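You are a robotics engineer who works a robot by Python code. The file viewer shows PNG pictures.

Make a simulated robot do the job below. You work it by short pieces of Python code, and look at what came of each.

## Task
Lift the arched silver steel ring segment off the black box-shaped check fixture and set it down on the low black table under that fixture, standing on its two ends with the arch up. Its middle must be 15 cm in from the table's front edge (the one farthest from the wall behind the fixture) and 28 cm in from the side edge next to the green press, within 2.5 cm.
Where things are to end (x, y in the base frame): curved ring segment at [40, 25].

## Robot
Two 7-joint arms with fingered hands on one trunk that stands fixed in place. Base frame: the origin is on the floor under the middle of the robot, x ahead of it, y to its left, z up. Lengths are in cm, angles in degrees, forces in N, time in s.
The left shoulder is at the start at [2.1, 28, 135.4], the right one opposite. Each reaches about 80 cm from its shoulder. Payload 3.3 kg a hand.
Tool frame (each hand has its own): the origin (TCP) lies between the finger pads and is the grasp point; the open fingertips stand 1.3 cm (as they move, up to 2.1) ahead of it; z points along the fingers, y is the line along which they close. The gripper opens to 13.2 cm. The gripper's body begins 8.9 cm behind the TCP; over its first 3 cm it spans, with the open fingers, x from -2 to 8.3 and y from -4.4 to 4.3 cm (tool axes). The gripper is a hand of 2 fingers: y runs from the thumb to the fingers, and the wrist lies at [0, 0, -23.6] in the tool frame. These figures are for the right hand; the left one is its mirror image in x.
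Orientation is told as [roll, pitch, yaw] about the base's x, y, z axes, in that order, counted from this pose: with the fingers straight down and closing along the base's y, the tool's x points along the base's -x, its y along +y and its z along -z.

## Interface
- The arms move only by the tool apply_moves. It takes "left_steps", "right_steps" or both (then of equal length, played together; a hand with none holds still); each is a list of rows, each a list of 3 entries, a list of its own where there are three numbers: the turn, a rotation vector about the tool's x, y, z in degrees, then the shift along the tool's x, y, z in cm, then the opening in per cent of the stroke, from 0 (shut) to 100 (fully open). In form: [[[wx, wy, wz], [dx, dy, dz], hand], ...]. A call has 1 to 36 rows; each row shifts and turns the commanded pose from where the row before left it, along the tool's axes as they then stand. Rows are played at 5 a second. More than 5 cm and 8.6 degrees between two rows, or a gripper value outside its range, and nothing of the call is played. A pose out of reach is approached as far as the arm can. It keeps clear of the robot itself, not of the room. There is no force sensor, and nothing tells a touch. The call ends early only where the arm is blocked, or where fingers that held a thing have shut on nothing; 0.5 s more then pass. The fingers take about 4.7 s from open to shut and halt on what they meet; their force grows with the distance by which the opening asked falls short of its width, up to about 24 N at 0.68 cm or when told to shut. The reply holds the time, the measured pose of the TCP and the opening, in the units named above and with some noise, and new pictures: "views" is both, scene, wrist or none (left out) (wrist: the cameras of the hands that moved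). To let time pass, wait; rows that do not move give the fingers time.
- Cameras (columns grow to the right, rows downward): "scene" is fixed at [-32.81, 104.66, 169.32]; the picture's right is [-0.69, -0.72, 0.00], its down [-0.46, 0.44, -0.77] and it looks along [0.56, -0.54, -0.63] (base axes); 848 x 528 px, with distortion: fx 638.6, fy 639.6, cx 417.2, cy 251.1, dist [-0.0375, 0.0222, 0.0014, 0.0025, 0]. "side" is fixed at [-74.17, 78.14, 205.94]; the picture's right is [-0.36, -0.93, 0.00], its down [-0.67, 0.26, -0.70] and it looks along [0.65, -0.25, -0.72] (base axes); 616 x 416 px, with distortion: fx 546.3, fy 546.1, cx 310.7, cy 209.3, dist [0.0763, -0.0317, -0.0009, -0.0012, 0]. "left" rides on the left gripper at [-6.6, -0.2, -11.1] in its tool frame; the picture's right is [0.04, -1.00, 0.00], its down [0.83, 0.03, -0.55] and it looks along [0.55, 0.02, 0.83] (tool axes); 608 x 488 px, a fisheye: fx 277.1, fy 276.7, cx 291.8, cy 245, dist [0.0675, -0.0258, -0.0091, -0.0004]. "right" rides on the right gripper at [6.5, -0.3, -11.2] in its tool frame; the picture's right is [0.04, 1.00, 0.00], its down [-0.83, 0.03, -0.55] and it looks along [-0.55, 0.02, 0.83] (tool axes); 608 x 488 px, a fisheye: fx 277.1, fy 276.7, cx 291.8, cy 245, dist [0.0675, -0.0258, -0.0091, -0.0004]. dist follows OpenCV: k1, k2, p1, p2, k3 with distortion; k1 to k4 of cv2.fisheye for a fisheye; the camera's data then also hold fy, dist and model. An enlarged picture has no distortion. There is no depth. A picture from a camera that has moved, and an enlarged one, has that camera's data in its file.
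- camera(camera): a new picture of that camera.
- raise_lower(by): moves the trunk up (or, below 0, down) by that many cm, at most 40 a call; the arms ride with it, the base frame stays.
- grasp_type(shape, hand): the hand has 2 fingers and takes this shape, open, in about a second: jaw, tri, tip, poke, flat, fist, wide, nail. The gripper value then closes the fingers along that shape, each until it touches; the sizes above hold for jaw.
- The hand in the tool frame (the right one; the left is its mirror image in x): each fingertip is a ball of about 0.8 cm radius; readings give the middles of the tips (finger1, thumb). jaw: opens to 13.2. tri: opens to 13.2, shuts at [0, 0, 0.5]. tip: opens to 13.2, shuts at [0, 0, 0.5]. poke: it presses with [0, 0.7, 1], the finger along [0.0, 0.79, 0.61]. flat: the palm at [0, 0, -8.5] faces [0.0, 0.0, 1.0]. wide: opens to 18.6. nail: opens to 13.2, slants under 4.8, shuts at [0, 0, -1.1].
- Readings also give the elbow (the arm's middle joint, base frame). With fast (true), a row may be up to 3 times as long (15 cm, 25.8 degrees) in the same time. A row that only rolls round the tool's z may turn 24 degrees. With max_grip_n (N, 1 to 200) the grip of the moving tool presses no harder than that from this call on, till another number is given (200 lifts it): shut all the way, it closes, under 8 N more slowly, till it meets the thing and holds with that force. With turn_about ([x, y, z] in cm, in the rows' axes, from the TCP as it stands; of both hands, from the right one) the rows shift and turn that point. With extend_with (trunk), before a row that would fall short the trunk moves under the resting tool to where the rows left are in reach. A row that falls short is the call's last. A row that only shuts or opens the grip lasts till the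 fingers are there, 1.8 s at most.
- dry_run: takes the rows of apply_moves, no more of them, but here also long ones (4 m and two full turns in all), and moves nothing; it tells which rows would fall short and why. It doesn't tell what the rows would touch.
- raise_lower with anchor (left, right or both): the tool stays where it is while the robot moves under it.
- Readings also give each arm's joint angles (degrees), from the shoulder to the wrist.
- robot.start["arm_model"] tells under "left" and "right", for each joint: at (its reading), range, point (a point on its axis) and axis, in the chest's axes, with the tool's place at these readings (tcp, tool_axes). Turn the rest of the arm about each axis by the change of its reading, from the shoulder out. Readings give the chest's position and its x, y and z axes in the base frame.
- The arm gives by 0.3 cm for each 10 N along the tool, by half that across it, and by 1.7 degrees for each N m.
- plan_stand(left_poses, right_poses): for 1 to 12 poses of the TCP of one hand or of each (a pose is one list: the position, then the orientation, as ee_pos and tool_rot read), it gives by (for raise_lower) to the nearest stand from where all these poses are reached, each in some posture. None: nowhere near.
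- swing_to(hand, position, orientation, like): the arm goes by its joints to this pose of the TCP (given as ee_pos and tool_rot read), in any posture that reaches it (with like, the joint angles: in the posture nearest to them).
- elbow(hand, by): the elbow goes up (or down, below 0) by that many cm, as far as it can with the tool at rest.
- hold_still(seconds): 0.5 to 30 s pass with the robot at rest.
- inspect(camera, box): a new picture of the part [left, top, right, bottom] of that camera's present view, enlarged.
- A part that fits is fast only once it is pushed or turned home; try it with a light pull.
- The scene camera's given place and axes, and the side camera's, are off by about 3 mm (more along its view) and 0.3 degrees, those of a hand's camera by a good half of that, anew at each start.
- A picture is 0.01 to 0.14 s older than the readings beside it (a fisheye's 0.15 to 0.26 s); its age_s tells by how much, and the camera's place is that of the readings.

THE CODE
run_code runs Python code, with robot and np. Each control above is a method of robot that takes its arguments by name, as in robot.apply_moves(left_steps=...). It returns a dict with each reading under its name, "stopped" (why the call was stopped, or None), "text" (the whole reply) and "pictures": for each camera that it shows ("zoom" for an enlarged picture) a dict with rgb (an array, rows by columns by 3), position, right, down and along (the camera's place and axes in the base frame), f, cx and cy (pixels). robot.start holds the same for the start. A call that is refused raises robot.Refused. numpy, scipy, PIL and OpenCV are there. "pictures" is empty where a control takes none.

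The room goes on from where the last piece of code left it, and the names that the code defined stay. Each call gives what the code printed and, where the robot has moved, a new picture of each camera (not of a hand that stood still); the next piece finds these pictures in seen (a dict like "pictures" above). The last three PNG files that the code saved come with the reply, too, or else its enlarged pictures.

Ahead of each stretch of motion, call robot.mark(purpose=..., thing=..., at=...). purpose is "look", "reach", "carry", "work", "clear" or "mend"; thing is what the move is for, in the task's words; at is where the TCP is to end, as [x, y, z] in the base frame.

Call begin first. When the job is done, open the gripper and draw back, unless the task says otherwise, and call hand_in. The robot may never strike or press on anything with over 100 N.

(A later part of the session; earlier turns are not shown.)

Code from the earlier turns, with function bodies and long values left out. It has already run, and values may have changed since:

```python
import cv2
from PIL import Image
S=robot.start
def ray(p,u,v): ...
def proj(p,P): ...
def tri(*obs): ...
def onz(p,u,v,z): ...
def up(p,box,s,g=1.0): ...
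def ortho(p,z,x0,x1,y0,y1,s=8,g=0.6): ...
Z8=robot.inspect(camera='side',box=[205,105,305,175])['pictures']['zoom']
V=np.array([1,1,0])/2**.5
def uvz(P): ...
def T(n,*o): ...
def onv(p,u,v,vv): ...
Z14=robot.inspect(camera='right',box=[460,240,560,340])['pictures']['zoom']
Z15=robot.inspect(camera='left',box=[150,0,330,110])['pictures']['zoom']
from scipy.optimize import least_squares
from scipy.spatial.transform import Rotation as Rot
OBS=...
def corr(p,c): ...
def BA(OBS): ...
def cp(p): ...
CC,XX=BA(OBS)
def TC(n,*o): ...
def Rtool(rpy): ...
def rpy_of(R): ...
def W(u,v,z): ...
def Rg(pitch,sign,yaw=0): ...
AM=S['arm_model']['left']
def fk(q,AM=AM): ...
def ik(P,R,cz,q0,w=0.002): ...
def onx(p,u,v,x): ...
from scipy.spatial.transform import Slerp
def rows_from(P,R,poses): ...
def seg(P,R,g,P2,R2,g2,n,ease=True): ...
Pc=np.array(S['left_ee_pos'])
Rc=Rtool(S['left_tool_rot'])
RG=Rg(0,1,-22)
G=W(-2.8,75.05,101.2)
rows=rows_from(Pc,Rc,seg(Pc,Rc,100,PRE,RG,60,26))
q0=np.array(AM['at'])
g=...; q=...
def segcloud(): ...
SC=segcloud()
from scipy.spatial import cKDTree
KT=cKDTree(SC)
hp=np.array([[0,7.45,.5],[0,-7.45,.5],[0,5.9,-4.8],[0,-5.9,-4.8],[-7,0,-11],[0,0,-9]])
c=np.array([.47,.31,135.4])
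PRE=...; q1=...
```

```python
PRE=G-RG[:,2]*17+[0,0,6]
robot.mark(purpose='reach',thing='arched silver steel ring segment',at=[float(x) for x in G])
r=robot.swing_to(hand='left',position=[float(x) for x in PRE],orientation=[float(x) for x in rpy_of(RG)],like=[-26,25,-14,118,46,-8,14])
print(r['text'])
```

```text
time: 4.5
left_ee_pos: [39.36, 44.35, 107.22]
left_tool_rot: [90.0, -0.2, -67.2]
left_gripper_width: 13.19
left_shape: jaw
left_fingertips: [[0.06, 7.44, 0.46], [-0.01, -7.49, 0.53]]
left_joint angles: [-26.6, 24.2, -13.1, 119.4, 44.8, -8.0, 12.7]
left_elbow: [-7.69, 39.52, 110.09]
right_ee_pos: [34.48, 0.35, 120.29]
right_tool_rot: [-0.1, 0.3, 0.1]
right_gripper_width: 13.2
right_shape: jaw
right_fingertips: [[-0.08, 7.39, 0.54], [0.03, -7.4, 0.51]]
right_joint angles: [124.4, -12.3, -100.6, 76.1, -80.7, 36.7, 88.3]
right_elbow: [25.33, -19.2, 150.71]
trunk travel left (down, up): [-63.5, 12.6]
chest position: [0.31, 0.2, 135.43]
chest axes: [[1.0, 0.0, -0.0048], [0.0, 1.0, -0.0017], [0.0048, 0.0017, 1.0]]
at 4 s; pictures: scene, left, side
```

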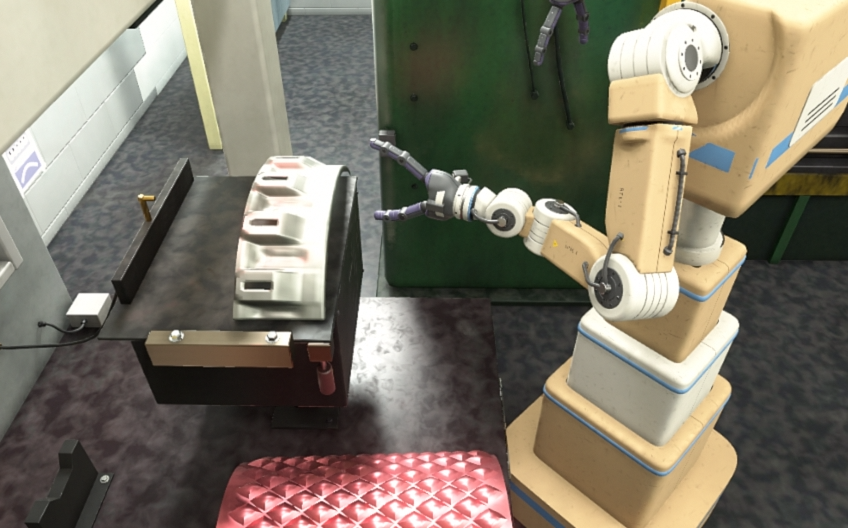

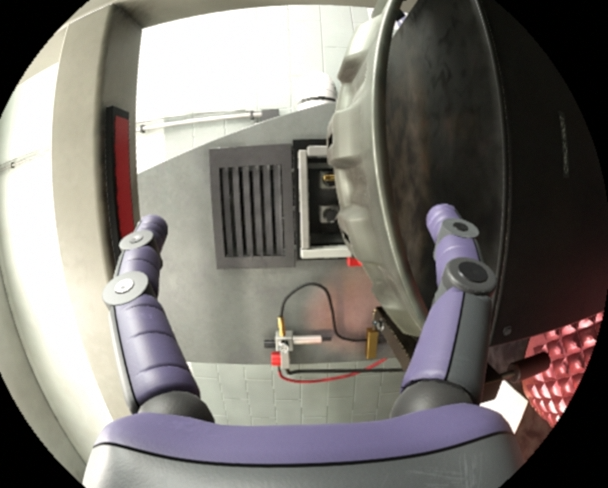

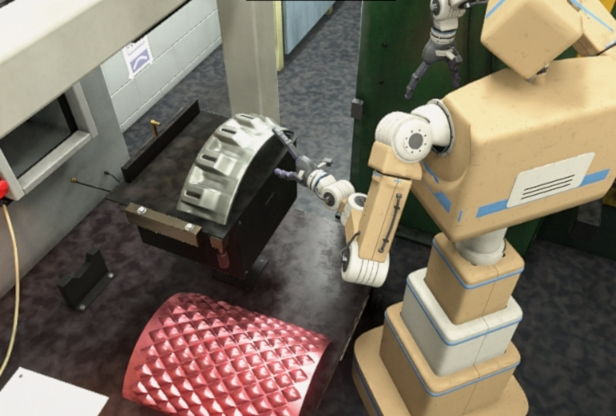

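```python
def arc(v,r,uc=-2.8,zc=70.0,amax=50.7,n=41):
    return np.array([W(uc+r*np.sin(t),v,zc+r*np.cos(t)) for t in np.radians(np.linspace(-amax,amax,n))])
def overlay(p,sets,s=1,g=0.7):
    im=((p['rgb']/255.)**g*255).astype(np.uint8)
    im=cv2.resize(im,None,fx=s,fy=s,interpolation=cv2.INTER_CUBIC)
    cols=[(255,0,0),(0,255,0),(0,128,255),(255,255,0),(255,0,255)]
    for i,P in enumerate(sets):
        for u,v in proj(p,P):
            if abs(u)<1e4 and abs(v)<1e4:cv2.circle(im,(int(round((u+.5)*s-.5)),int(round((v+.5)*s-.5))),2,cols[i%5],-1)
    return im
L1=seen['left'];L1['cam']='left'
Image.fromarray(overlay(cp(L1),[arc(68.3,30.2),arc(68.3,30.8),np.array([XX[k] for k in ['s3a','s3b','s3c','s3d','s2b','s2c','s4b','end near','brass']])],2)).save('a.png')
Z25=robot.inspect(camera='left',box=[310,80,430,220])['pictures']['zoom'];Z25['cam']='left'
Image.fromarray(overlay(cp(Z25),[arc(68.3,30.2),arc(68.3,30.8),np.array([XX[k] for k in ['s3a','s3b','s3c','s3d','s2b','s2c','s4b','end near','brass']]),W(-2.8,75.5,101.75)],2)).save('b.png')
Z26=robot.inspect(camera='scene',box=[360,125,520,235])['pictures']['zoom'];Z26['cam']='scene'
def state(r):return np.array(r['left_ee_pos']),Rtool(r['left_tool_rot'])
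Pc,Rc=state(r)
Image.fromarray(overlay(cp(Z26),[np.array(r['left_fingertips'])@Rc.T+Pc,np.array([[2.2,0,-8.5],[0,0,-8.5],[2.2,4.4,-8.5],[2.2,-4.4,-8.5]])@Rc.T+Pc])).save('c.png')
```

```text
at 4 s; pictures: a.png, b.png, c.png
```

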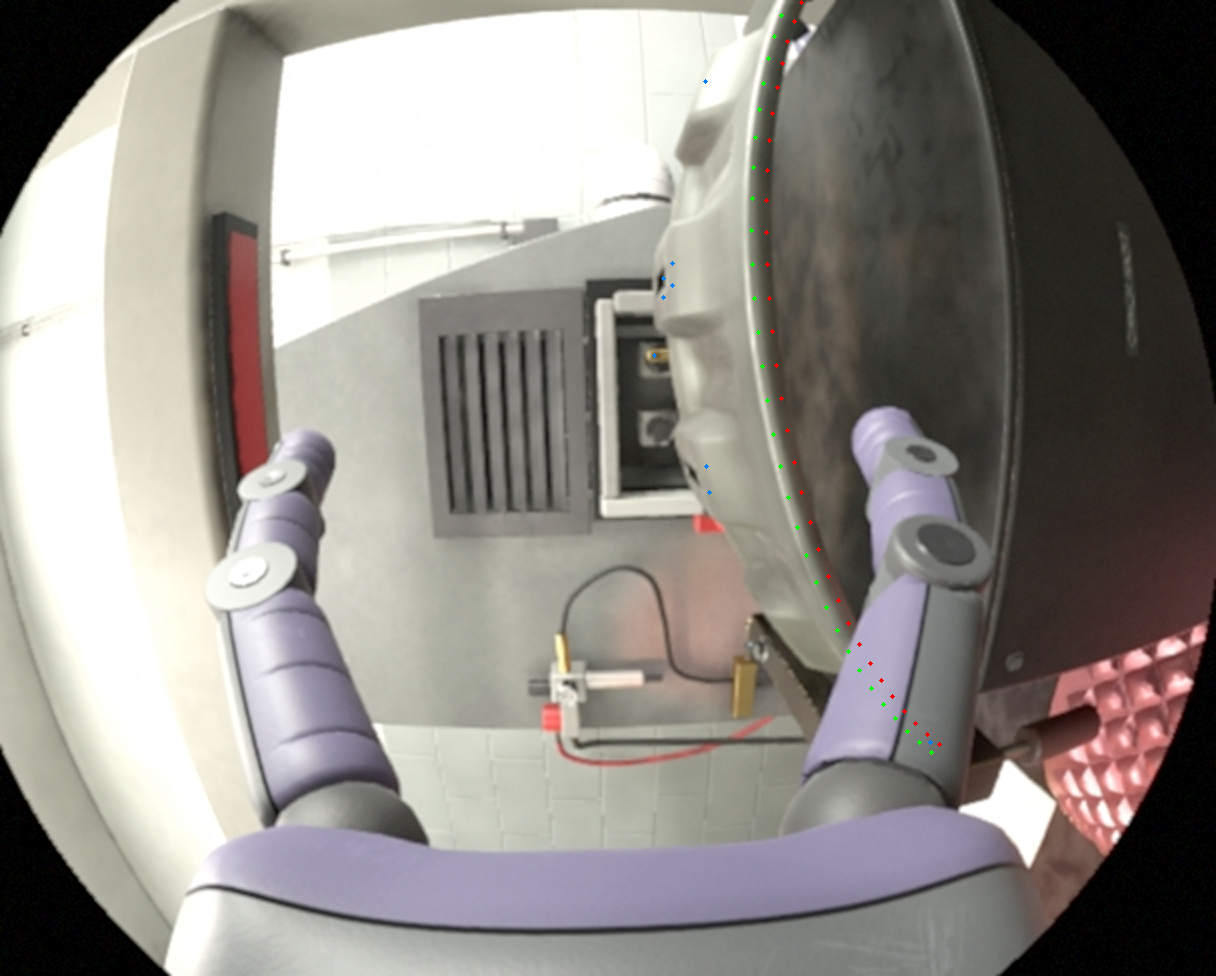

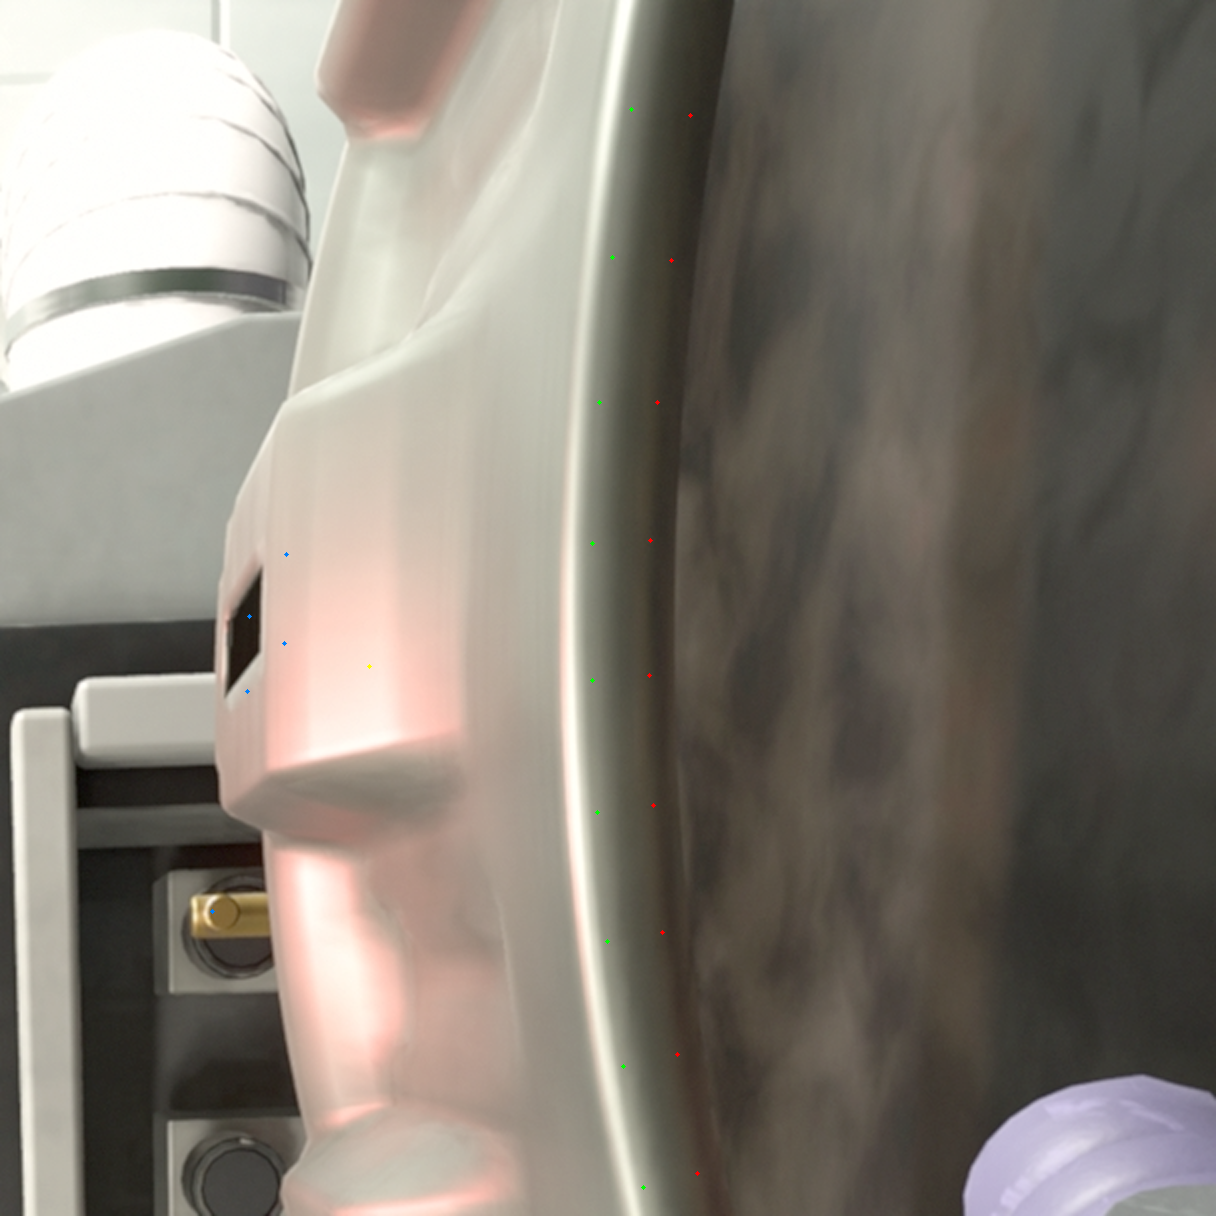

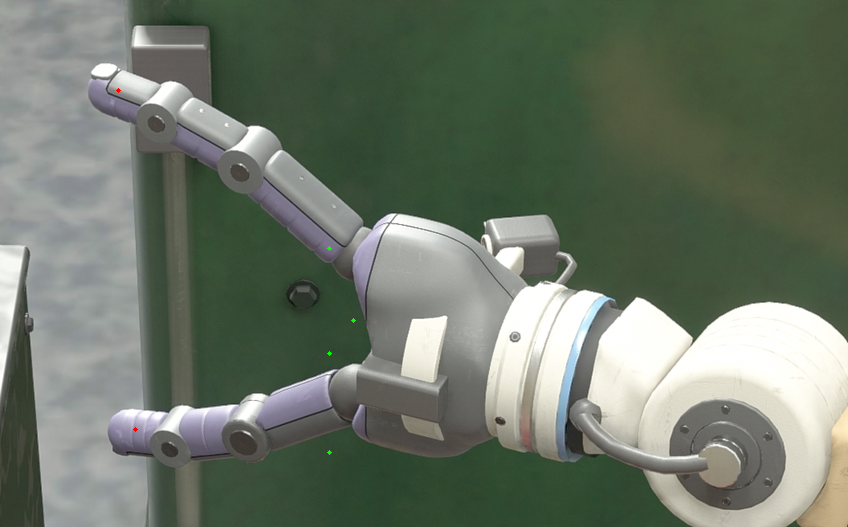

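```python
OBS['s3b'].append((Z25,262/2,568/2));OBS['s3c'].append((Z25,260/2,655/2));OBS['s3a'].append((Z25,227/2,625/2));OBS['s3d'].append((Z25,225/2,698/2))
OBS['brass'].append((Z25,195/2,915/2))
CC,XX=BA(OBS)
print(uvz(T('tip',(cp(Z26),108,89),(cp(L1),151,230))),uvz(np.array(r['left_fingertips'][0])@Rc.T+Pc))
# rim tangents at the crown in the (v,z) plane
for n,p,pt in [('now top',Z25,(562/2,640/2)),('now bot',Z25,(675/2,640/2)),('start left',Z15,(307,270)),('right bot',Z14,(380,165)),('side bot',Z8,(345,259))]:
    o,d=ray(cp(p),*pt);X=onv(cp(p),*pt,68.5);print(n,uvz(X),'slope',round(np.degrees(np.arctan2(d[2],d@V)),1))
```

```text
[[-0.24 -0.07  0.28 -0.    0.04 -0.01]
 [-0.04 -0.01 -0.04 -0.02 -0.01  0.42]
 [ 0.13  0.06 -0.11 -0.11  0.03 -0.1 ]
 [-0.07  0.05  0.05 -0.1   0.25 -0.13]] 17.650391649424773
end near [34.12 62.79 89.99] [20.27 68.52 89.99]
end far [44.6  74.51 90.66] [21.15 84.23 90.66]
s1a [45.78 70.4  96.01] [17.41 82.15 96.01]
s1b [42.73 67.08 95.86] [17.22 77.65 95.86]
s1c [41.97 67.77 95.05] [18.24 77.59 95.05]
s1d [45.07 71.08 95.21] [18.39 82.13 95.21]
s2b [ 50.27  59.64 101.24] [  6.63  77.72 101.24]
s2c [ 49.1   60.59 101.04] [  8.12  77.56 101.04]
s2a [ 53.44  62.95 101.28] [  6.73  82.3  101.28]
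s3a [ 61.51  54.8  102.94] [ -4.75  82.24 102.94]
s3b [ 58.26  51.55 102.98] [ -4.74  77.65 102.98]
s3c [ 57.32  52.41 103.02] [ -3.47  77.59 103.02]
s3d [ 60.62  55.64 102.99] [ -3.51  82.21 102.99]
s4a [ 69.71  46.78 100.26] [-16.21  82.37 100.26]
s4b [ 66.31  43.5  100.38] [-16.13  77.64 100.38]
fixfar [65.87 29.18 89.33] [-25.94  67.21  89.33]
bolt1 [46.57 83.73 92.61] [26.28 92.14 92.61]
bolt2 [35.35 72.43 92.46] [26.21 76.21 92.46]
brass [ 74.98  73.87 101.15] [ -0.79 105.25 101.15]
sidebolt [64.02 30.73 86.47] [-23.54  67.    86.47]
tablecorner [50.18 -4.28 39.08] [-38.51  32.45  39.08]
pink [15.47 35.33 39.11] [14.04 35.92 39.11]
footbolt [48.41 56.45 40.57] [ 5.68 74.14 40.57]
footcorner [45.94 56.13 39.34] [ 7.21 72.17 39.34]
railend [ 9.59 35.27 36.58] [18.16 31.72 36.58]
tip [ 40.1   44.79 114.94] [  3.32  60.03 114.94] [0.06, 0.06]
[  3.32  60.03 114.94] [  3.43  59.65 114.66]
now top [ -2.    68.5  101.02] slope -15.9
now bot [-1.95 68.5  99.82] slope -18.7
start left [-3.02 68.5  99.51] slope -74.2
right bot [ -2.73  68.5  100.45] slope -32.8
side bot [ -3.39  68.5  100.56] slope -58.0
at 4 s; pictures: none, as the robot has not moved
```

```python
G=W(-2.8,75.25,101.5)
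def bez(ctrl,s):
    pts=[np.array(p,float) for p in ctrl]
    while len(pts)>1:pts=[a+(b-a)*s for a,b in zip(pts[:-1],pts[1:])]
    return pts[0]
def curve(ctrl,R,R2,g,g2,n):
    sl=Slerp([0,1],Rot.from_matrix([R,R2]));out=[]
    for i in range(1,n+1):
        t=i/n;s=t*t*(3-2*t);out.append((bez(ctrl,s),sl(s).as_matrix(),g+(g2-g)*t))
    return out
poses=curve([PRE,G-RG[:,2]*14,G-RG[:,2]*9,G],RG,RG,100,32,16)
for P,R,g_ in poses:print(uvz(P),round(g_),'thumb top',round(P[2]-g_*.066,1))
rows=rows_from(PRE,RG,poses)
d=robot.dry_run(left_steps=rows);print(d['text'])
if 'would fall short' not in d['text']:
    robot.mark(purpose='reach',thing='arched silver steel ring segment',at=[float(x) for x in G])
    r=robot.apply_moves(left_steps=rows);print(r['text'],uvz(r['left_ee_pos']))
    Za=robot.inspect(camera='scene',box=[230,140,400,260])['pictures']['zoom']
    Zb=robot.inspect(camera='side',box=[190,100,320,200])['pictures']['zoom']
```

```text
[  3.53  59.39 107.01] 96 thumb top 100.7
[  3.42  59.68 106.5 ] 92 thumb top 100.5
[  3.24  60.16 105.76] 87 thumb top 100.0
[  2.98  60.81 104.92] 83 thumb top 99.4
[  2.66  61.66 104.08] 79 thumb top 98.9
[  2.25  62.68 103.32] 74 thumb top 98.4
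[  1.77  63.89 102.69] 70 thumb top 98.1
[  1.23  65.26 102.21] 66 thumb top 97.9
[  0.62  66.77 101.88] 62 thumb top 97.8
[-3.0000e-02  6.8380e+01  1.0168e+02] 58 thumb top 97.9
[ -0.69  70.02 101.57] 53 thumb top 98.1
[ -1.33  71.6  101.52] 49 thumb top 98.3
[ -1.9   73.03 101.5 ] 45 thumb top 98.6
[ -2.37  74.19 101.5 ] 40 thumb top 98.8
[ -2.69  74.97 101.5 ] 36 thumb top 99.1
[ -2.8   75.25 101.5 ] 32 thumb top 99.4
every row is in reach
left fingertips at the last pose, as now bent (base frame): [[55.6, 51.4, 108.9], [55.6, 51.4, 94.0]]
time: 8.2
left_ee_pos: [55.23, 51.11, 101.4]
left_tool_rot: [90.2, -0.1, -67.3]
left_gripper_width: 3.45
left_shape: jaw
left_fingertips: [[0.01, 1.83, 0.31], [0.04, -2.51, 0.41]]
left_joint angles: [6.6, 22.9, -10.8, 72.9, 29.0, 0.9, 27.7]
left_elbow: [7.91, 38.84, 108.69]
right_ee_pos: [34.51, 0.38, 120.29]
right_tool_rot: [-0.1, 0.3, 0.1]
right_gripper_width: 13.2
right_shape: jaw
right_fingertips: [[-0.08, 7.39, 0.54], [0.03, -7.4, 0.51]]
right_joint angles: [124.4, -12.1, -100.4, 76.6, -80.7, 36.6, 88.6]
right_elbow: [25.13, -19.1, 150.83]
left joints allow a turn about the tool's z of: [270.0, -250.0]
trunk travel left (down, up): [-63.5, 12.6]
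chest position: [0.47, 0.23, 135.43]
chest axes: [[1.0, 0.0, -0.0059], [0.0, 1.0, -0.002], [0.0059, 0.002, 1.0]] [ -2.91  75.19 101.4 ]
at 8 s; pictures: scene, left, side, 214_zoom.png, 215_zoom.png
```

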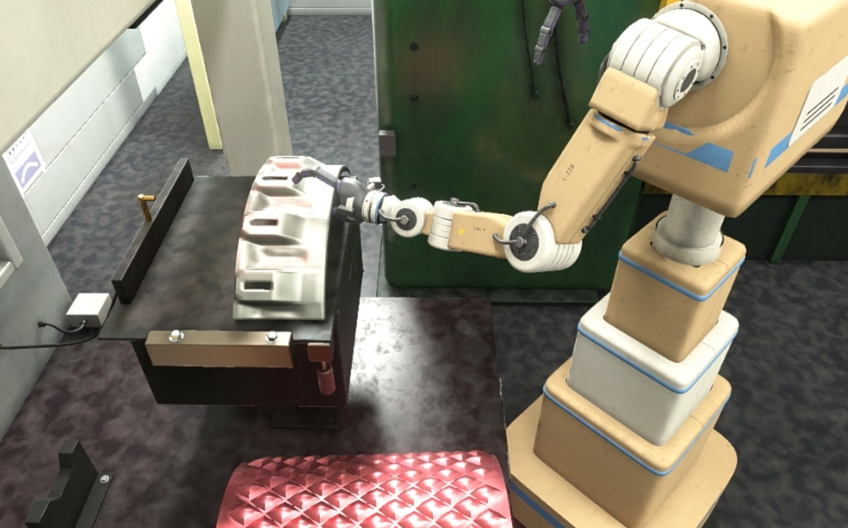

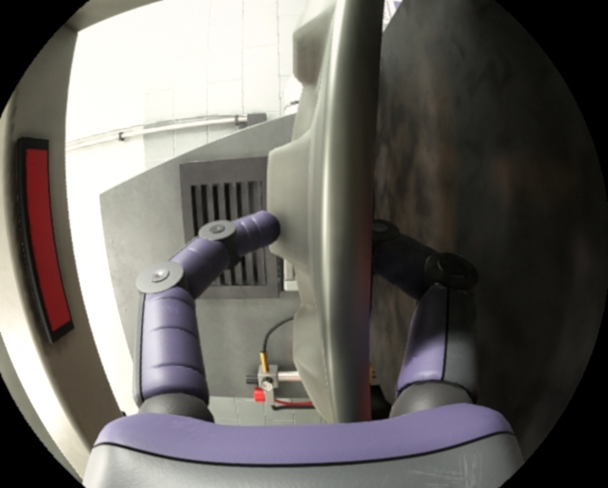

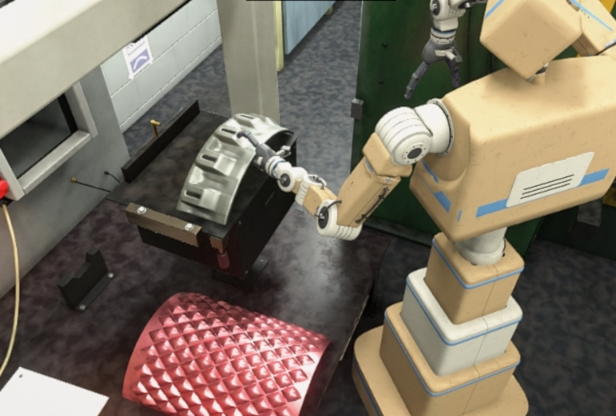

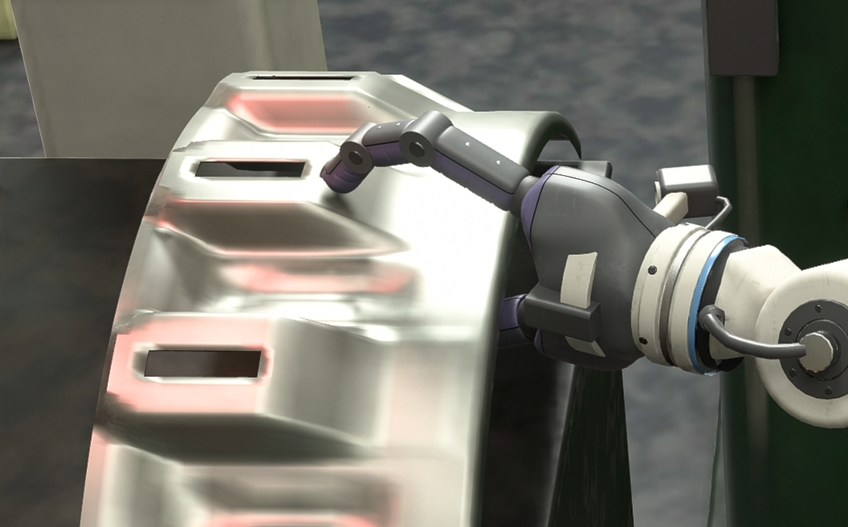

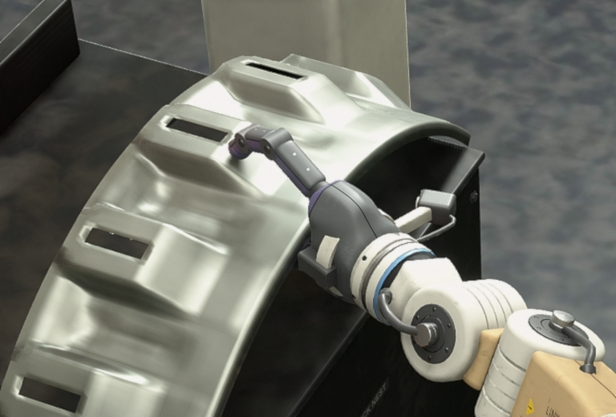

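```python
z3_=[0.,0.,0.]
r=robot.apply_moves(left_steps=[[z3_,z3_,0],[z3_,z3_,0]])
def show(r):
    print(r['stopped'],'t',r['time'],r['left_ee_pos'],uvz(r['left_ee_pos']),r['left_tool_rot'],'w',r['left_gripper_width'],r['left_fingertips'],r['left_joint angles'],r['left_elbow'],r['chest position'])
print(r['text'])
Za=robot.inspect(camera='scene',box=[220,140,400,330])['pictures']['zoom']
Zb=robot.inspect(camera='side',box=[165,100,320,235])['pictures']['zoom']
```

```text
time: 10.0
left_ee_pos: [55.15, 51.14, 101.49]
left_tool_rot: [90.4, 0.0, -67.1]
left_gripper_width: 2.1
left_shape: jaw
left_fingertips: [[0.0, 1.42, 0.49], [0.01, -2.2, 0.44]]
left_joint angles: [6.7, 22.8, -10.8, 72.6, 29.2, 1.3, 27.6]
left_elbow: [7.91, 38.84, 108.69]
right_ee_pos: [34.51, 0.36, 120.28]
right_tool_rot: [-0.1, 0.3, 0.1]
right_gripper_width: 13.2
right_shape: jaw
right_fingertips: [[-0.08, 7.39, 0.54], [0.03, -7.4, 0.51]]
right_joint angles: [124.4, -12.2, -100.4, 76.5, -80.7, 36.6, 88.5]
right_elbow: [25.15, -18.93, 150.68]
left joints allow a turn about the tool's z of: [270.0, -250.0]
trunk travel left (down, up): [-63.5, 12.6]
chest position: [0.46, 0.19, 135.43]
chest axes: [[1.0, -0.0001, -0.0058], [0.0, 1.0, -0.0017], [0.0058, 0.0017, 1.0]]
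at 10 s; pictures: scene, left, side, 218_zoom.png, 219_zoom.png
```

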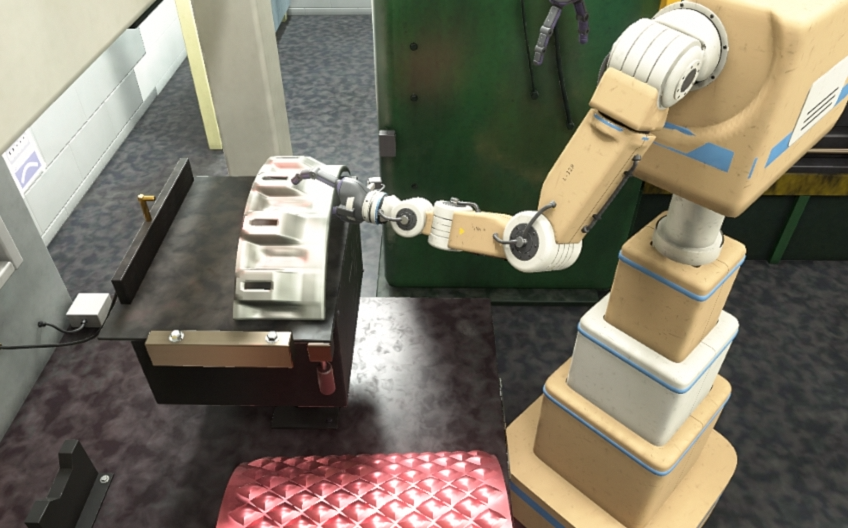

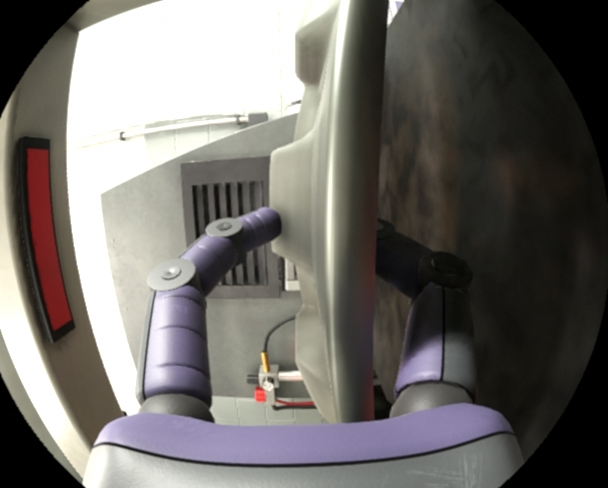

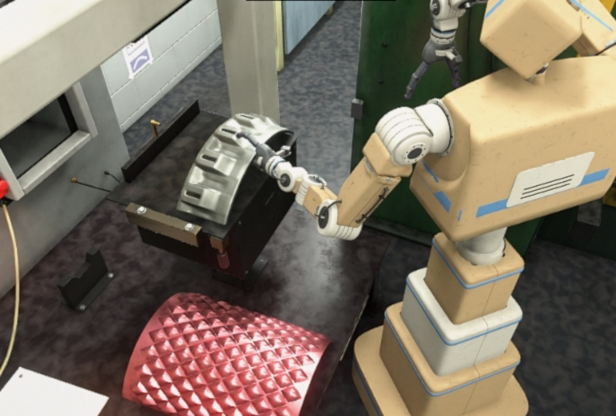

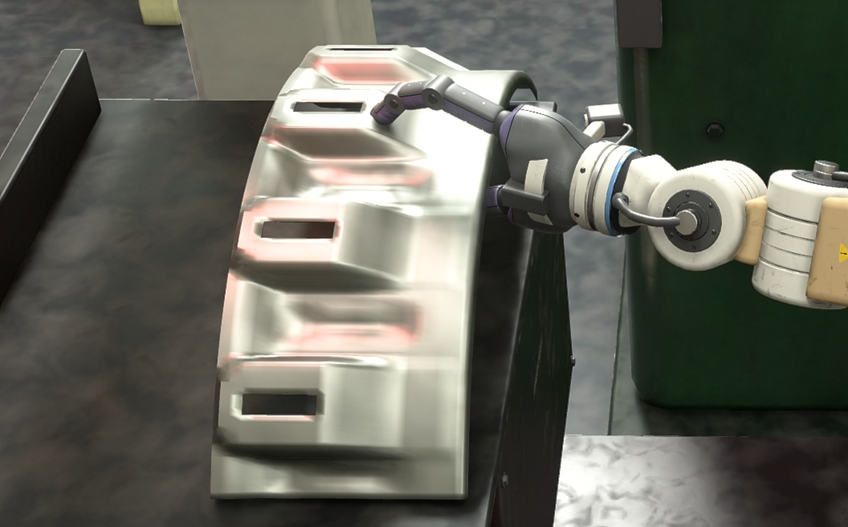

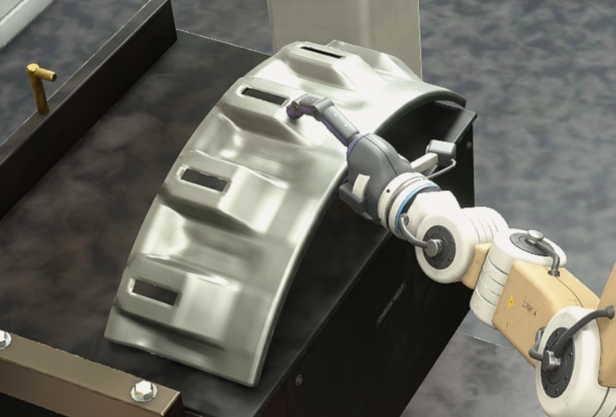

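```python
Lg=seen['left'];rg=r;Zga,Zgb=Za,Zb
robot.mark(purpose='carry',thing='arched silver steel ring segment',at=[40.2,24.6,50.8])
P1=G+[0,0,5]
r=robot.apply_moves(left_steps=rows_from(G,RG,seg(G,RG,0,P1,RG,0,8)));show(r)
Za=robot.inspect(camera='scene',box=[210,125,400,330])['pictures']['zoom'];Za['cam']='scene'
Zb=robot.inspect(camera='side',box=[160,90,320,235])['pictures']['zoom'];Zb['cam']='side'
```

```text
None t 11.9 [55.23, 51.27, 106.54] [ -2.8   75.31 106.54] [89.8, -0.2, -67.1] w 1.93 [[0.09, 1.07, 0.4], [0.05, -2.32, 0.47]] [4.4, 26.2, -9.2, 86.1, 28.0, -10.0, 25.1] [7.01, 40.31, 109.38] [0.65, 0.44, 135.26]
at 12 s; pictures: scene, left, side, 222_zoom.png, 223_zoom.png
```

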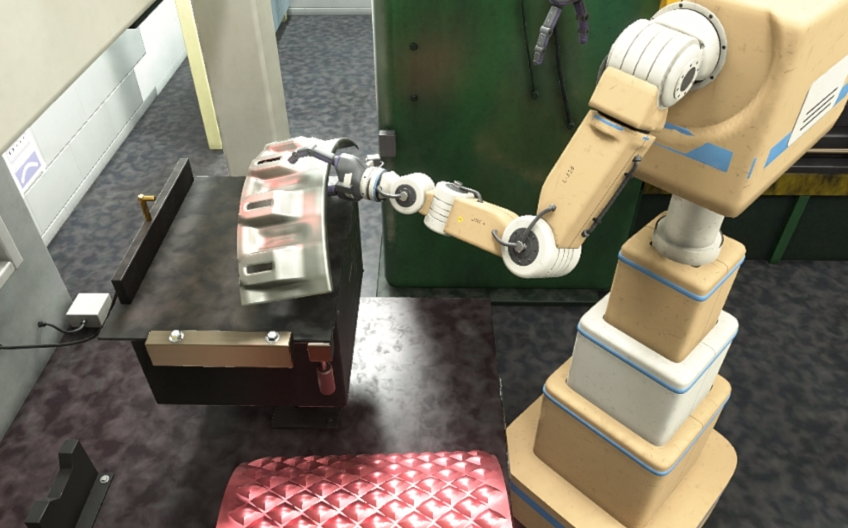

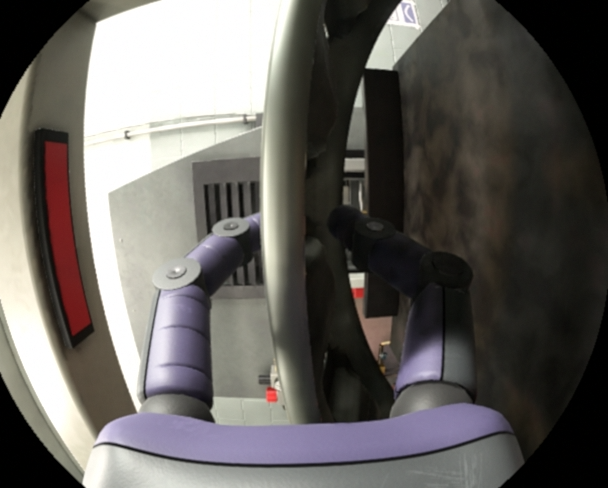

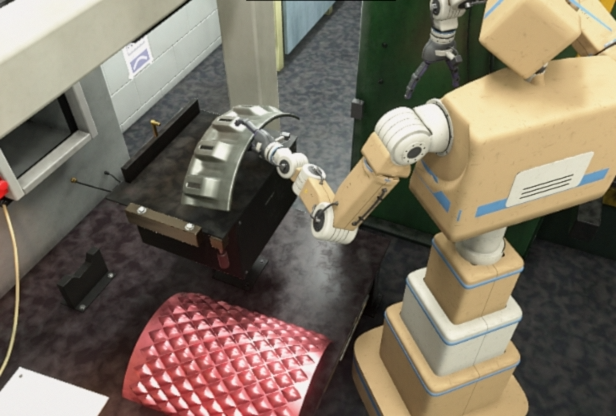

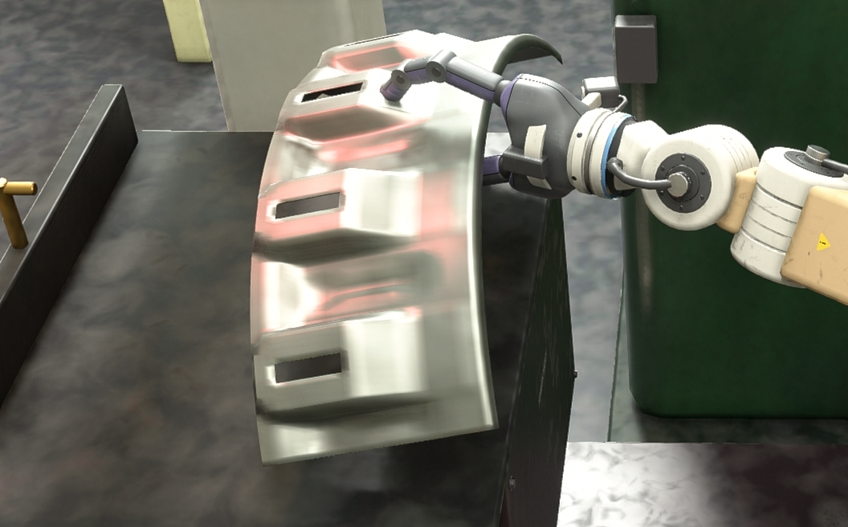

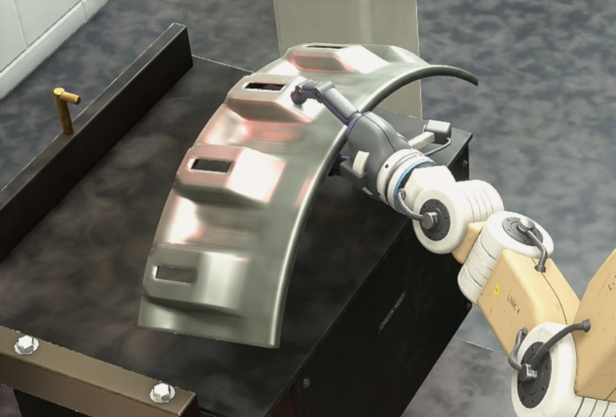

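```python
MP=dict(XX);MP['s2d']=XX['s2c']+(XX['s2a']-XX['s2b'])
C0=W(-2.8,76.3,89.7)  # middle of footprint
def fitpose(obs,x0=None):
    def res(x):
        R=Rot.from_rotvec(x[:3]).as_matrix();o=[]
        for n,p,u,v in obs:o+=list(proj(cp(p),R@(MP[n]-C0)+x[3:])[0]-[u,v])
        return np.array(o)
    s=least_squares(res,np.r_[0,0,0,C0] if x0 is None else x0,loss='soft_l1',f_scale=2)
    R=Rot.from_rotvec(s.x[:3]).as_matrix();rv=np.degrees(s.x[:3])
    print('rms',np.sqrt(np.mean(s.fun**2)).round(2),'rot about u,v,z',uvz(rv),'foot middle',uvz(s.x[3:]),s.x[3:].round(2))
    for n,P in CORN.items():print('  ',n,uvz(R@(P-C0)+s.x[3:]))
    return R,s.x[3:]
CORN={'+u near':W(20.6,68.3,89.7),'+u far':W(21.0,84.2,90.3),'-u near':W(-26.2,68.3,89.7),'-u far':W(-26.6,84.2,90.3)}
obs=[('end near',Za,496,429),('end far',Za,261,464),('s1a',Za,273,362),('s1b',Za,341,351),('s1c',Za,341,372),('s1d',Za,274,383),('s2a',Za,278,204),('s2b',Za,341,192),('s2c',Za,339,208),('s2d',Za,275,219),('s3a',Za,305,94),('s3b',Za,363,82),('s3c',Za,359,91),('s3d',Za,301,103),
('end near',Zb,277,348),('end far',Zb,137,326),('s1a',Zb,158,265),('s1d',Zb,155,280),('s2a',Zb,196,158),('s2b',Zb,235,161),('s2c',Zb,229,173),('s2d',Zb,190,170),('s3a',Zb,248,82),('s3b',Zb,285,85),('s3c',Zb,279,91),('s3d',Zb,242,88),('s4a',Zb,306,44),('s4b',Zb,341,46)]
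Ro,to=fitpose(obs)
X=TC('other end',(Za,562,65),(Zb,477,87));print(uvz(Ro.T@(X-to)+C0))
Pc,Rc=state(r)
for t in r['left_fingertips']:print('tip in object',uvz(Ro.T@(Rc@np.array(t)+Pc-to)+C0))
L2=seen['left']
```

```text
rms 1.01 rot about u,v,z [11.24 -0.11  0.71] foot middle [-3.02 74.55 94.46] [54.85 50.58 94.46]
   +u near [20.28 66.41 96.  ]
   +u far [20.88 82.11 93.49]
   -u near [-26.52  67.    96.03]
   -u far [-26.72  82.71  93.52]
other end [65.25 28.75 96.4 ] [-25.81  66.47  96.4 ] [0.02, 0.02]
[-25.49  67.72  89.96]
tip in object [ -2.67  74.89 102.82]
tip in object [-2.74 75.58 99.51]
at 12 s; pictures: none, as the robot has not moved
```

```python
RP=Rg(0,1,-34)
P2=W(-11.2,48.0,101.0)
poses=curve([P1,W(-5,62,107.5),W(-11.2,48,108),P2],RG,RP,0,0,20)
rows=rows_from(P1,RG,poses)
for P,R,_ in poses[::2]:
    cs=[R@Rc.T@(Ro@(q-C0)+to-Pc)+P for q in CORN.values()];print(uvz(P),uvz(cs[1]),uvz(cs[3]))
d=robot.dry_run(left_steps=rows);print(d['text'])
if 'would fall short' not in d['text']:
    r=robot.apply_moves(left_steps=rows);show(r)
    Za=robot.inspect(camera='scene',box=[320,115,540,315])['pictures']['zoom'];Za['cam']='scene'
    Zb=robot.inspect(camera='side',box=[240,100,420,260])['pictures']['zoom'];Zb['cam']='side'
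```

```text
[ -2.85  74.96 106.52] [20.85 81.82 93.55] [-26.74  82.43  93.49]
[ -3.24  72.83 106.68] [20.38 79.96 93.7 ] [-27.22  80.03  93.65]
[ -4.09  69.04 106.91] [19.39 76.64 93.94] [-28.2   75.76  93.88]
[ -5.38  64.2  107.07] [17.89 72.41 94.1 ] [-29.67  70.29  94.04]
[ -6.99  59.07 106.97] [16.02 67.98 94.  ] [-31.45  64.43  93.94]
[ -8.62  54.46 106.4 ] [14.1  64.08 93.43] [-33.23  59.04  93.37]
[ -9.95  51.   105.29] [12.47 61.31 92.32] [-34.69  54.85  92.26]
[-10.78  48.97 103.76] [11.36 59.86 90.79] [-35.61  52.16  90.73]
[-11.13  48.15 102.19] [10.79 59.48 89.22] [-36.02  50.84  89.17]
[-11.2   48.   101.15] [10.59 59.58 88.18] [-36.12  50.42  88.12]
every row is in reach
left fingertips at the last pose, as now bent (base frame): [[42.2, 26.1, 102.1], [42.2, 26.1, 98.7]]
None t 16.3 [41.86, 26.1, 100.98] [-11.14  48.05 100.98] [89.8, -0.2, -78.7] w 1.95 [[0.09, 1.07, 0.4], [0.05, -2.32, 0.47]] [-17.6, 8.2, -32.3, 102.8, 44.6, 6.7, 2.8] [-4.44, 30.48, 107.09] [0.51, 0.16, 135.34]
at 16 s; pictures: scene, left, side, 227_zoom.png, 228_zoom.png
```

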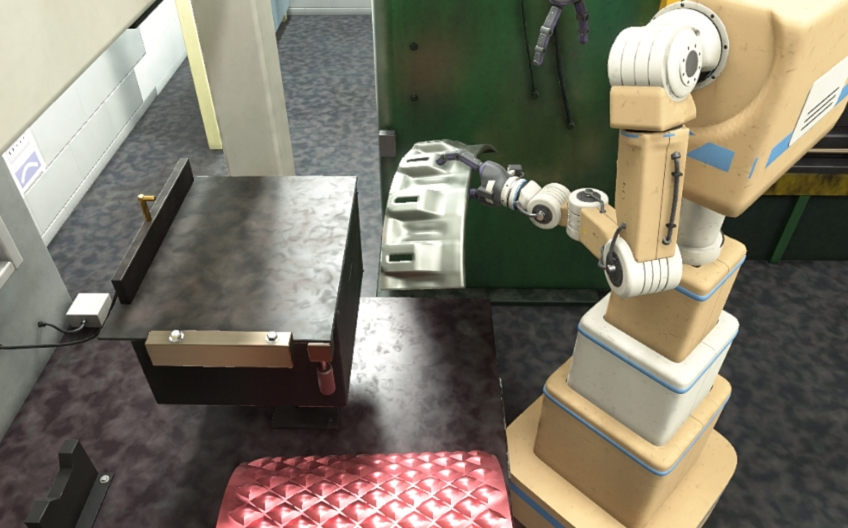

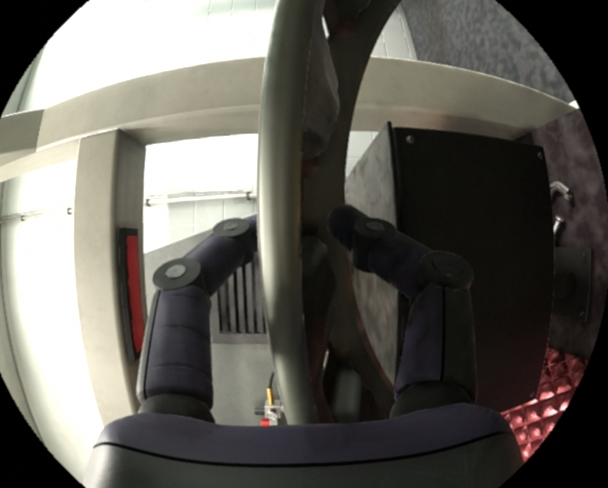

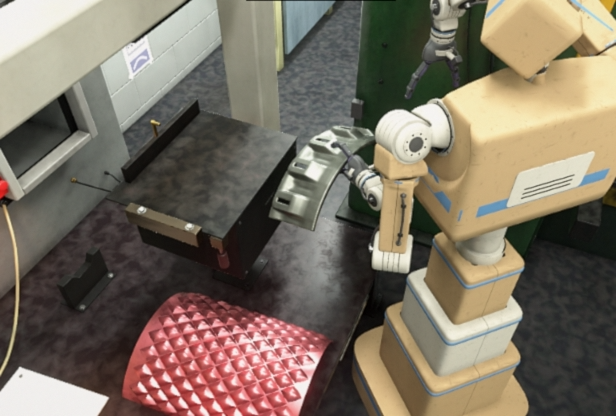

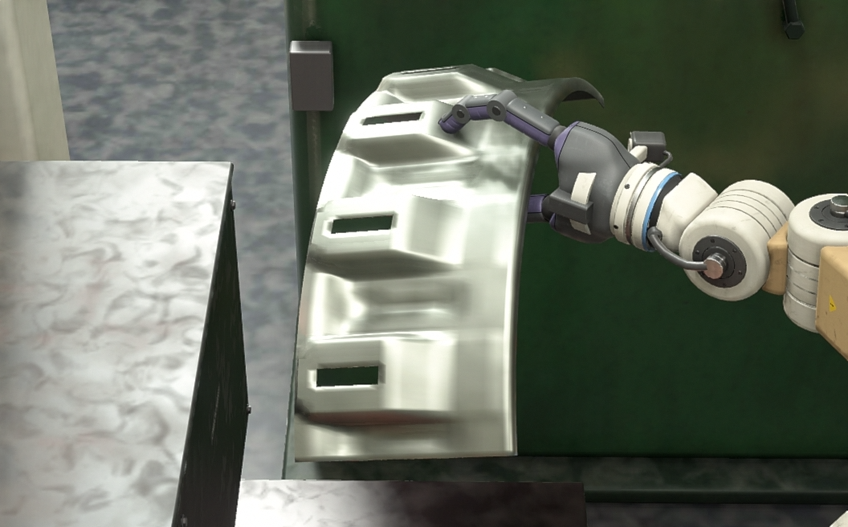

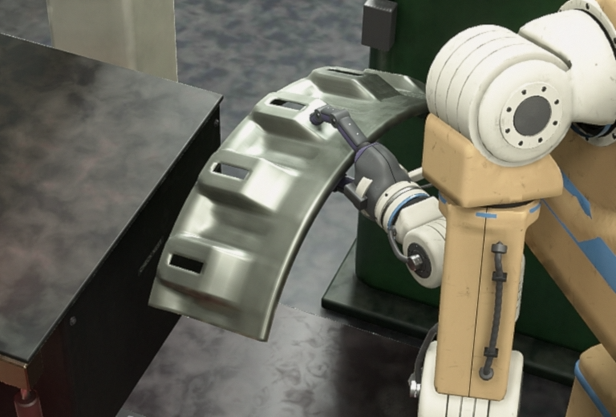

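```python
MP['oend']=W(-25.6,67.9,89.9)
obs=[('end near',Za,517,455),('end far',Za,295,460),('s1a',Za,316,368),('s1b',Za,378,365),('s1c',Za,377,384),('s1d',Za,316,387),('s2a',Za,335,220),('s2b',Za,393,214),('s2c',Za,390,229),('s2d',Za,331,234),('s3a',Za,367,118),('s3b',Za,421,111),('s3c',Za,417,120),('s3d',Za,363,126),('oend',Za,605,109),
('end near',Zb,265,341),('end far',Zb,148,305),('s1a',Zb,173,253),('s1b',Zb,204,262),('s1c',Zb,199,274),('s1d',Zb,169,265),('s2a',Zb,218,162),('s2b',Zb,250,170),('s2c',Zb,244,180),('s2d',Zb,212,172),('s3a',Zb,275,98),('s3d',Zb,268,104),('s4a',Zb,333,67),('s4b',Zb,362,72)]
Ro,to=fitpose(obs,np.r_[0,0,0,W(-11,47,89)])
print(robot.plan_stand(left_poses=[list(W(-10.7,45.7,50.8))+list(rpy_of(RP))])['text'])
if max((Ro@(q-C0)+to)@V for q in CORN.values())<62:
    r=robot.raise_lower(by=-40);show(r);print(r['text'])
```

```text
rms 1.03 rot about u,v,z [ 282.39   18.81 -249.78] foot middle [-11.15  46.94  89.18] [41.08 25.3  89.18]
   +u near [13.35 44.   90.81]
   +u far [10.58 59.38 87.79]
   -u near [-32.5   34.62  91.17]
   -u far [-36.05  49.84  88.17]
by: -50.0
None t 21.6 [41.72, 25.9, 61.07] [-11.19  47.81  61.07] [89.8, 0.0, -79.1] w 1.96 [[0.09, 1.07, 0.4], [0.0, -2.2, 0.34]] [-18.8, 1.9, -23.0, 109.0, 32.7, 11.2, -3.4] [-5.93, 28.08, 68.07] [3.64, 0.11, 95.31]
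time: 21.6
left_ee_pos: [41.72, 25.9, 61.07]
left_tool_rot: [89.8, 0.0, -79.1]
left_gripper_width: 1.96
left_shape: jaw
left_fingertips: [[0.09, 1.07, 0.4], [0.0, -2.2, 0.34]]
left_joint angles: [-18.8, 1.9, -23.0, 109.0, 32.7, 11.2, -3.4]
left_elbow: [-5.93, 28.08, 68.07]
right_ee_pos: [34.58, 0.32, 80.44]
right_tool_rot: [-0.1, 0.3, 0.0]
right_gripper_width: 13.2
right_shape: jaw
right_fingertips: [[-0.08, 7.39, 0.54], [0.03, -7.4, 0.51]]
right_joint angles: [132.2, -10.1, -92.9, 84.8, -84.0, 33.1, 95.8]
right_elbow: [28.99, -20.21, 110.54]
trunk travel left (down, up): [-23.5, 52.6]
chest position: [3.64, 0.11, 95.31]
chest axes: [[0.9871, -0.0002, -0.1602], [0.0, 1.0, -0.0012], [0.1602, 0.0012, 0.9871]]
at 22 s; pictures: scene, right, left, side
```

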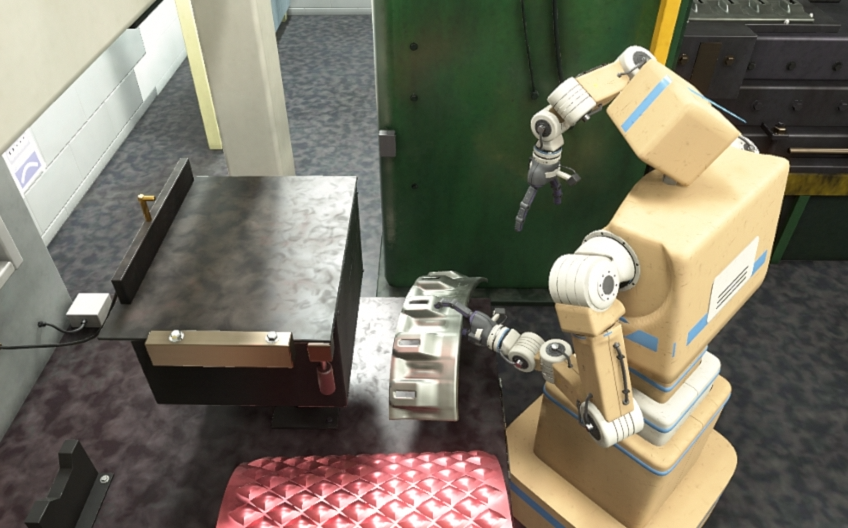

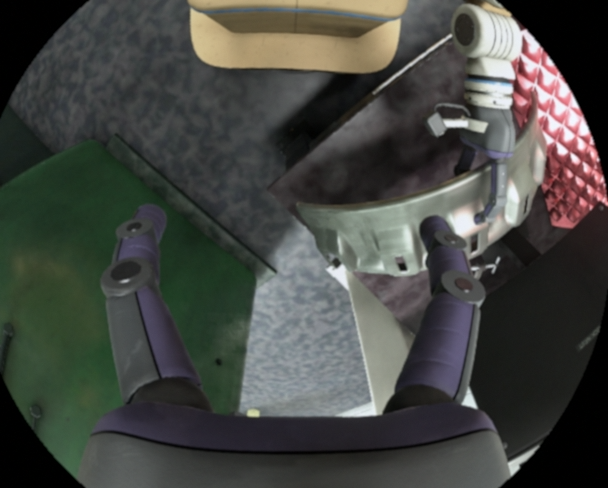

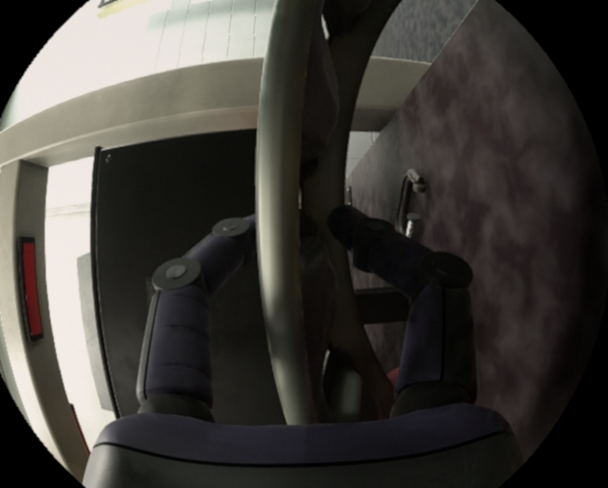

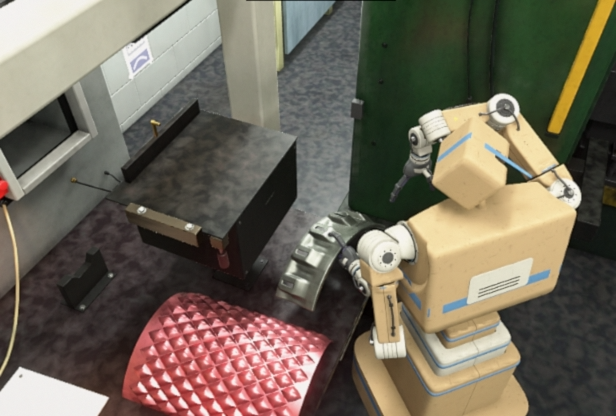

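```python
def Zm(cam,box):
    z=robot.inspect(camera=cam,box=box)['pictures']['zoom'];z['cam']=cam;return z
R3=seen['right'];R3['cam']='right';L3=seen['left'];L3['cam']='left'
print(proj(cp(R3),[XX['pink'],XX['tablecorner'],XX['footbolt'],XX['railend']]),proj(cp(L3),[XX['pink'],XX['footcorner'],XX['footbolt']]))
Za=Zm('scene',[360,260,530,470]);Zb=Zm('side',[260,200,390,330])
Zc=Zm('right',[255,165,345,255]);Zd=Zm('right',[370,215,450,295]);Ze=Zm('left',[370,270,440,340]);Zf=Zm('left',[380,160,450,240])
Image.fromarray(g(Za)).save('a.png');Image.fromarray(g(Zb)).save('b.png')
Image.fromarray(np.vstack([np.hstack([g(Zc),g(Zd)]),np.hstack([g(Ze),g(Zf)])])).save('c.png')
```

```text
[[477.24222606  46.01759717]
 [266.90520015 190.66367907]
 [516.25910971 206.25002343]
 [472.15510821  21.10826605]] [[551.43003359 513.80909913]
 [443.46121878 357.86144983]
 [431.54681439 345.53247863]]
Traceback (most recent call last):
  File "code27", line 8, in <module>
    Image.fromarray(g(Za)).save('a.png');Image.fromarray(g(Zb)).save('b.png')
                    ~^^^^
TypeError: 'float' object is not callable
at 22 s; pictures: 236_zoom.png, 237_zoom.png, 238_zoom.png
```

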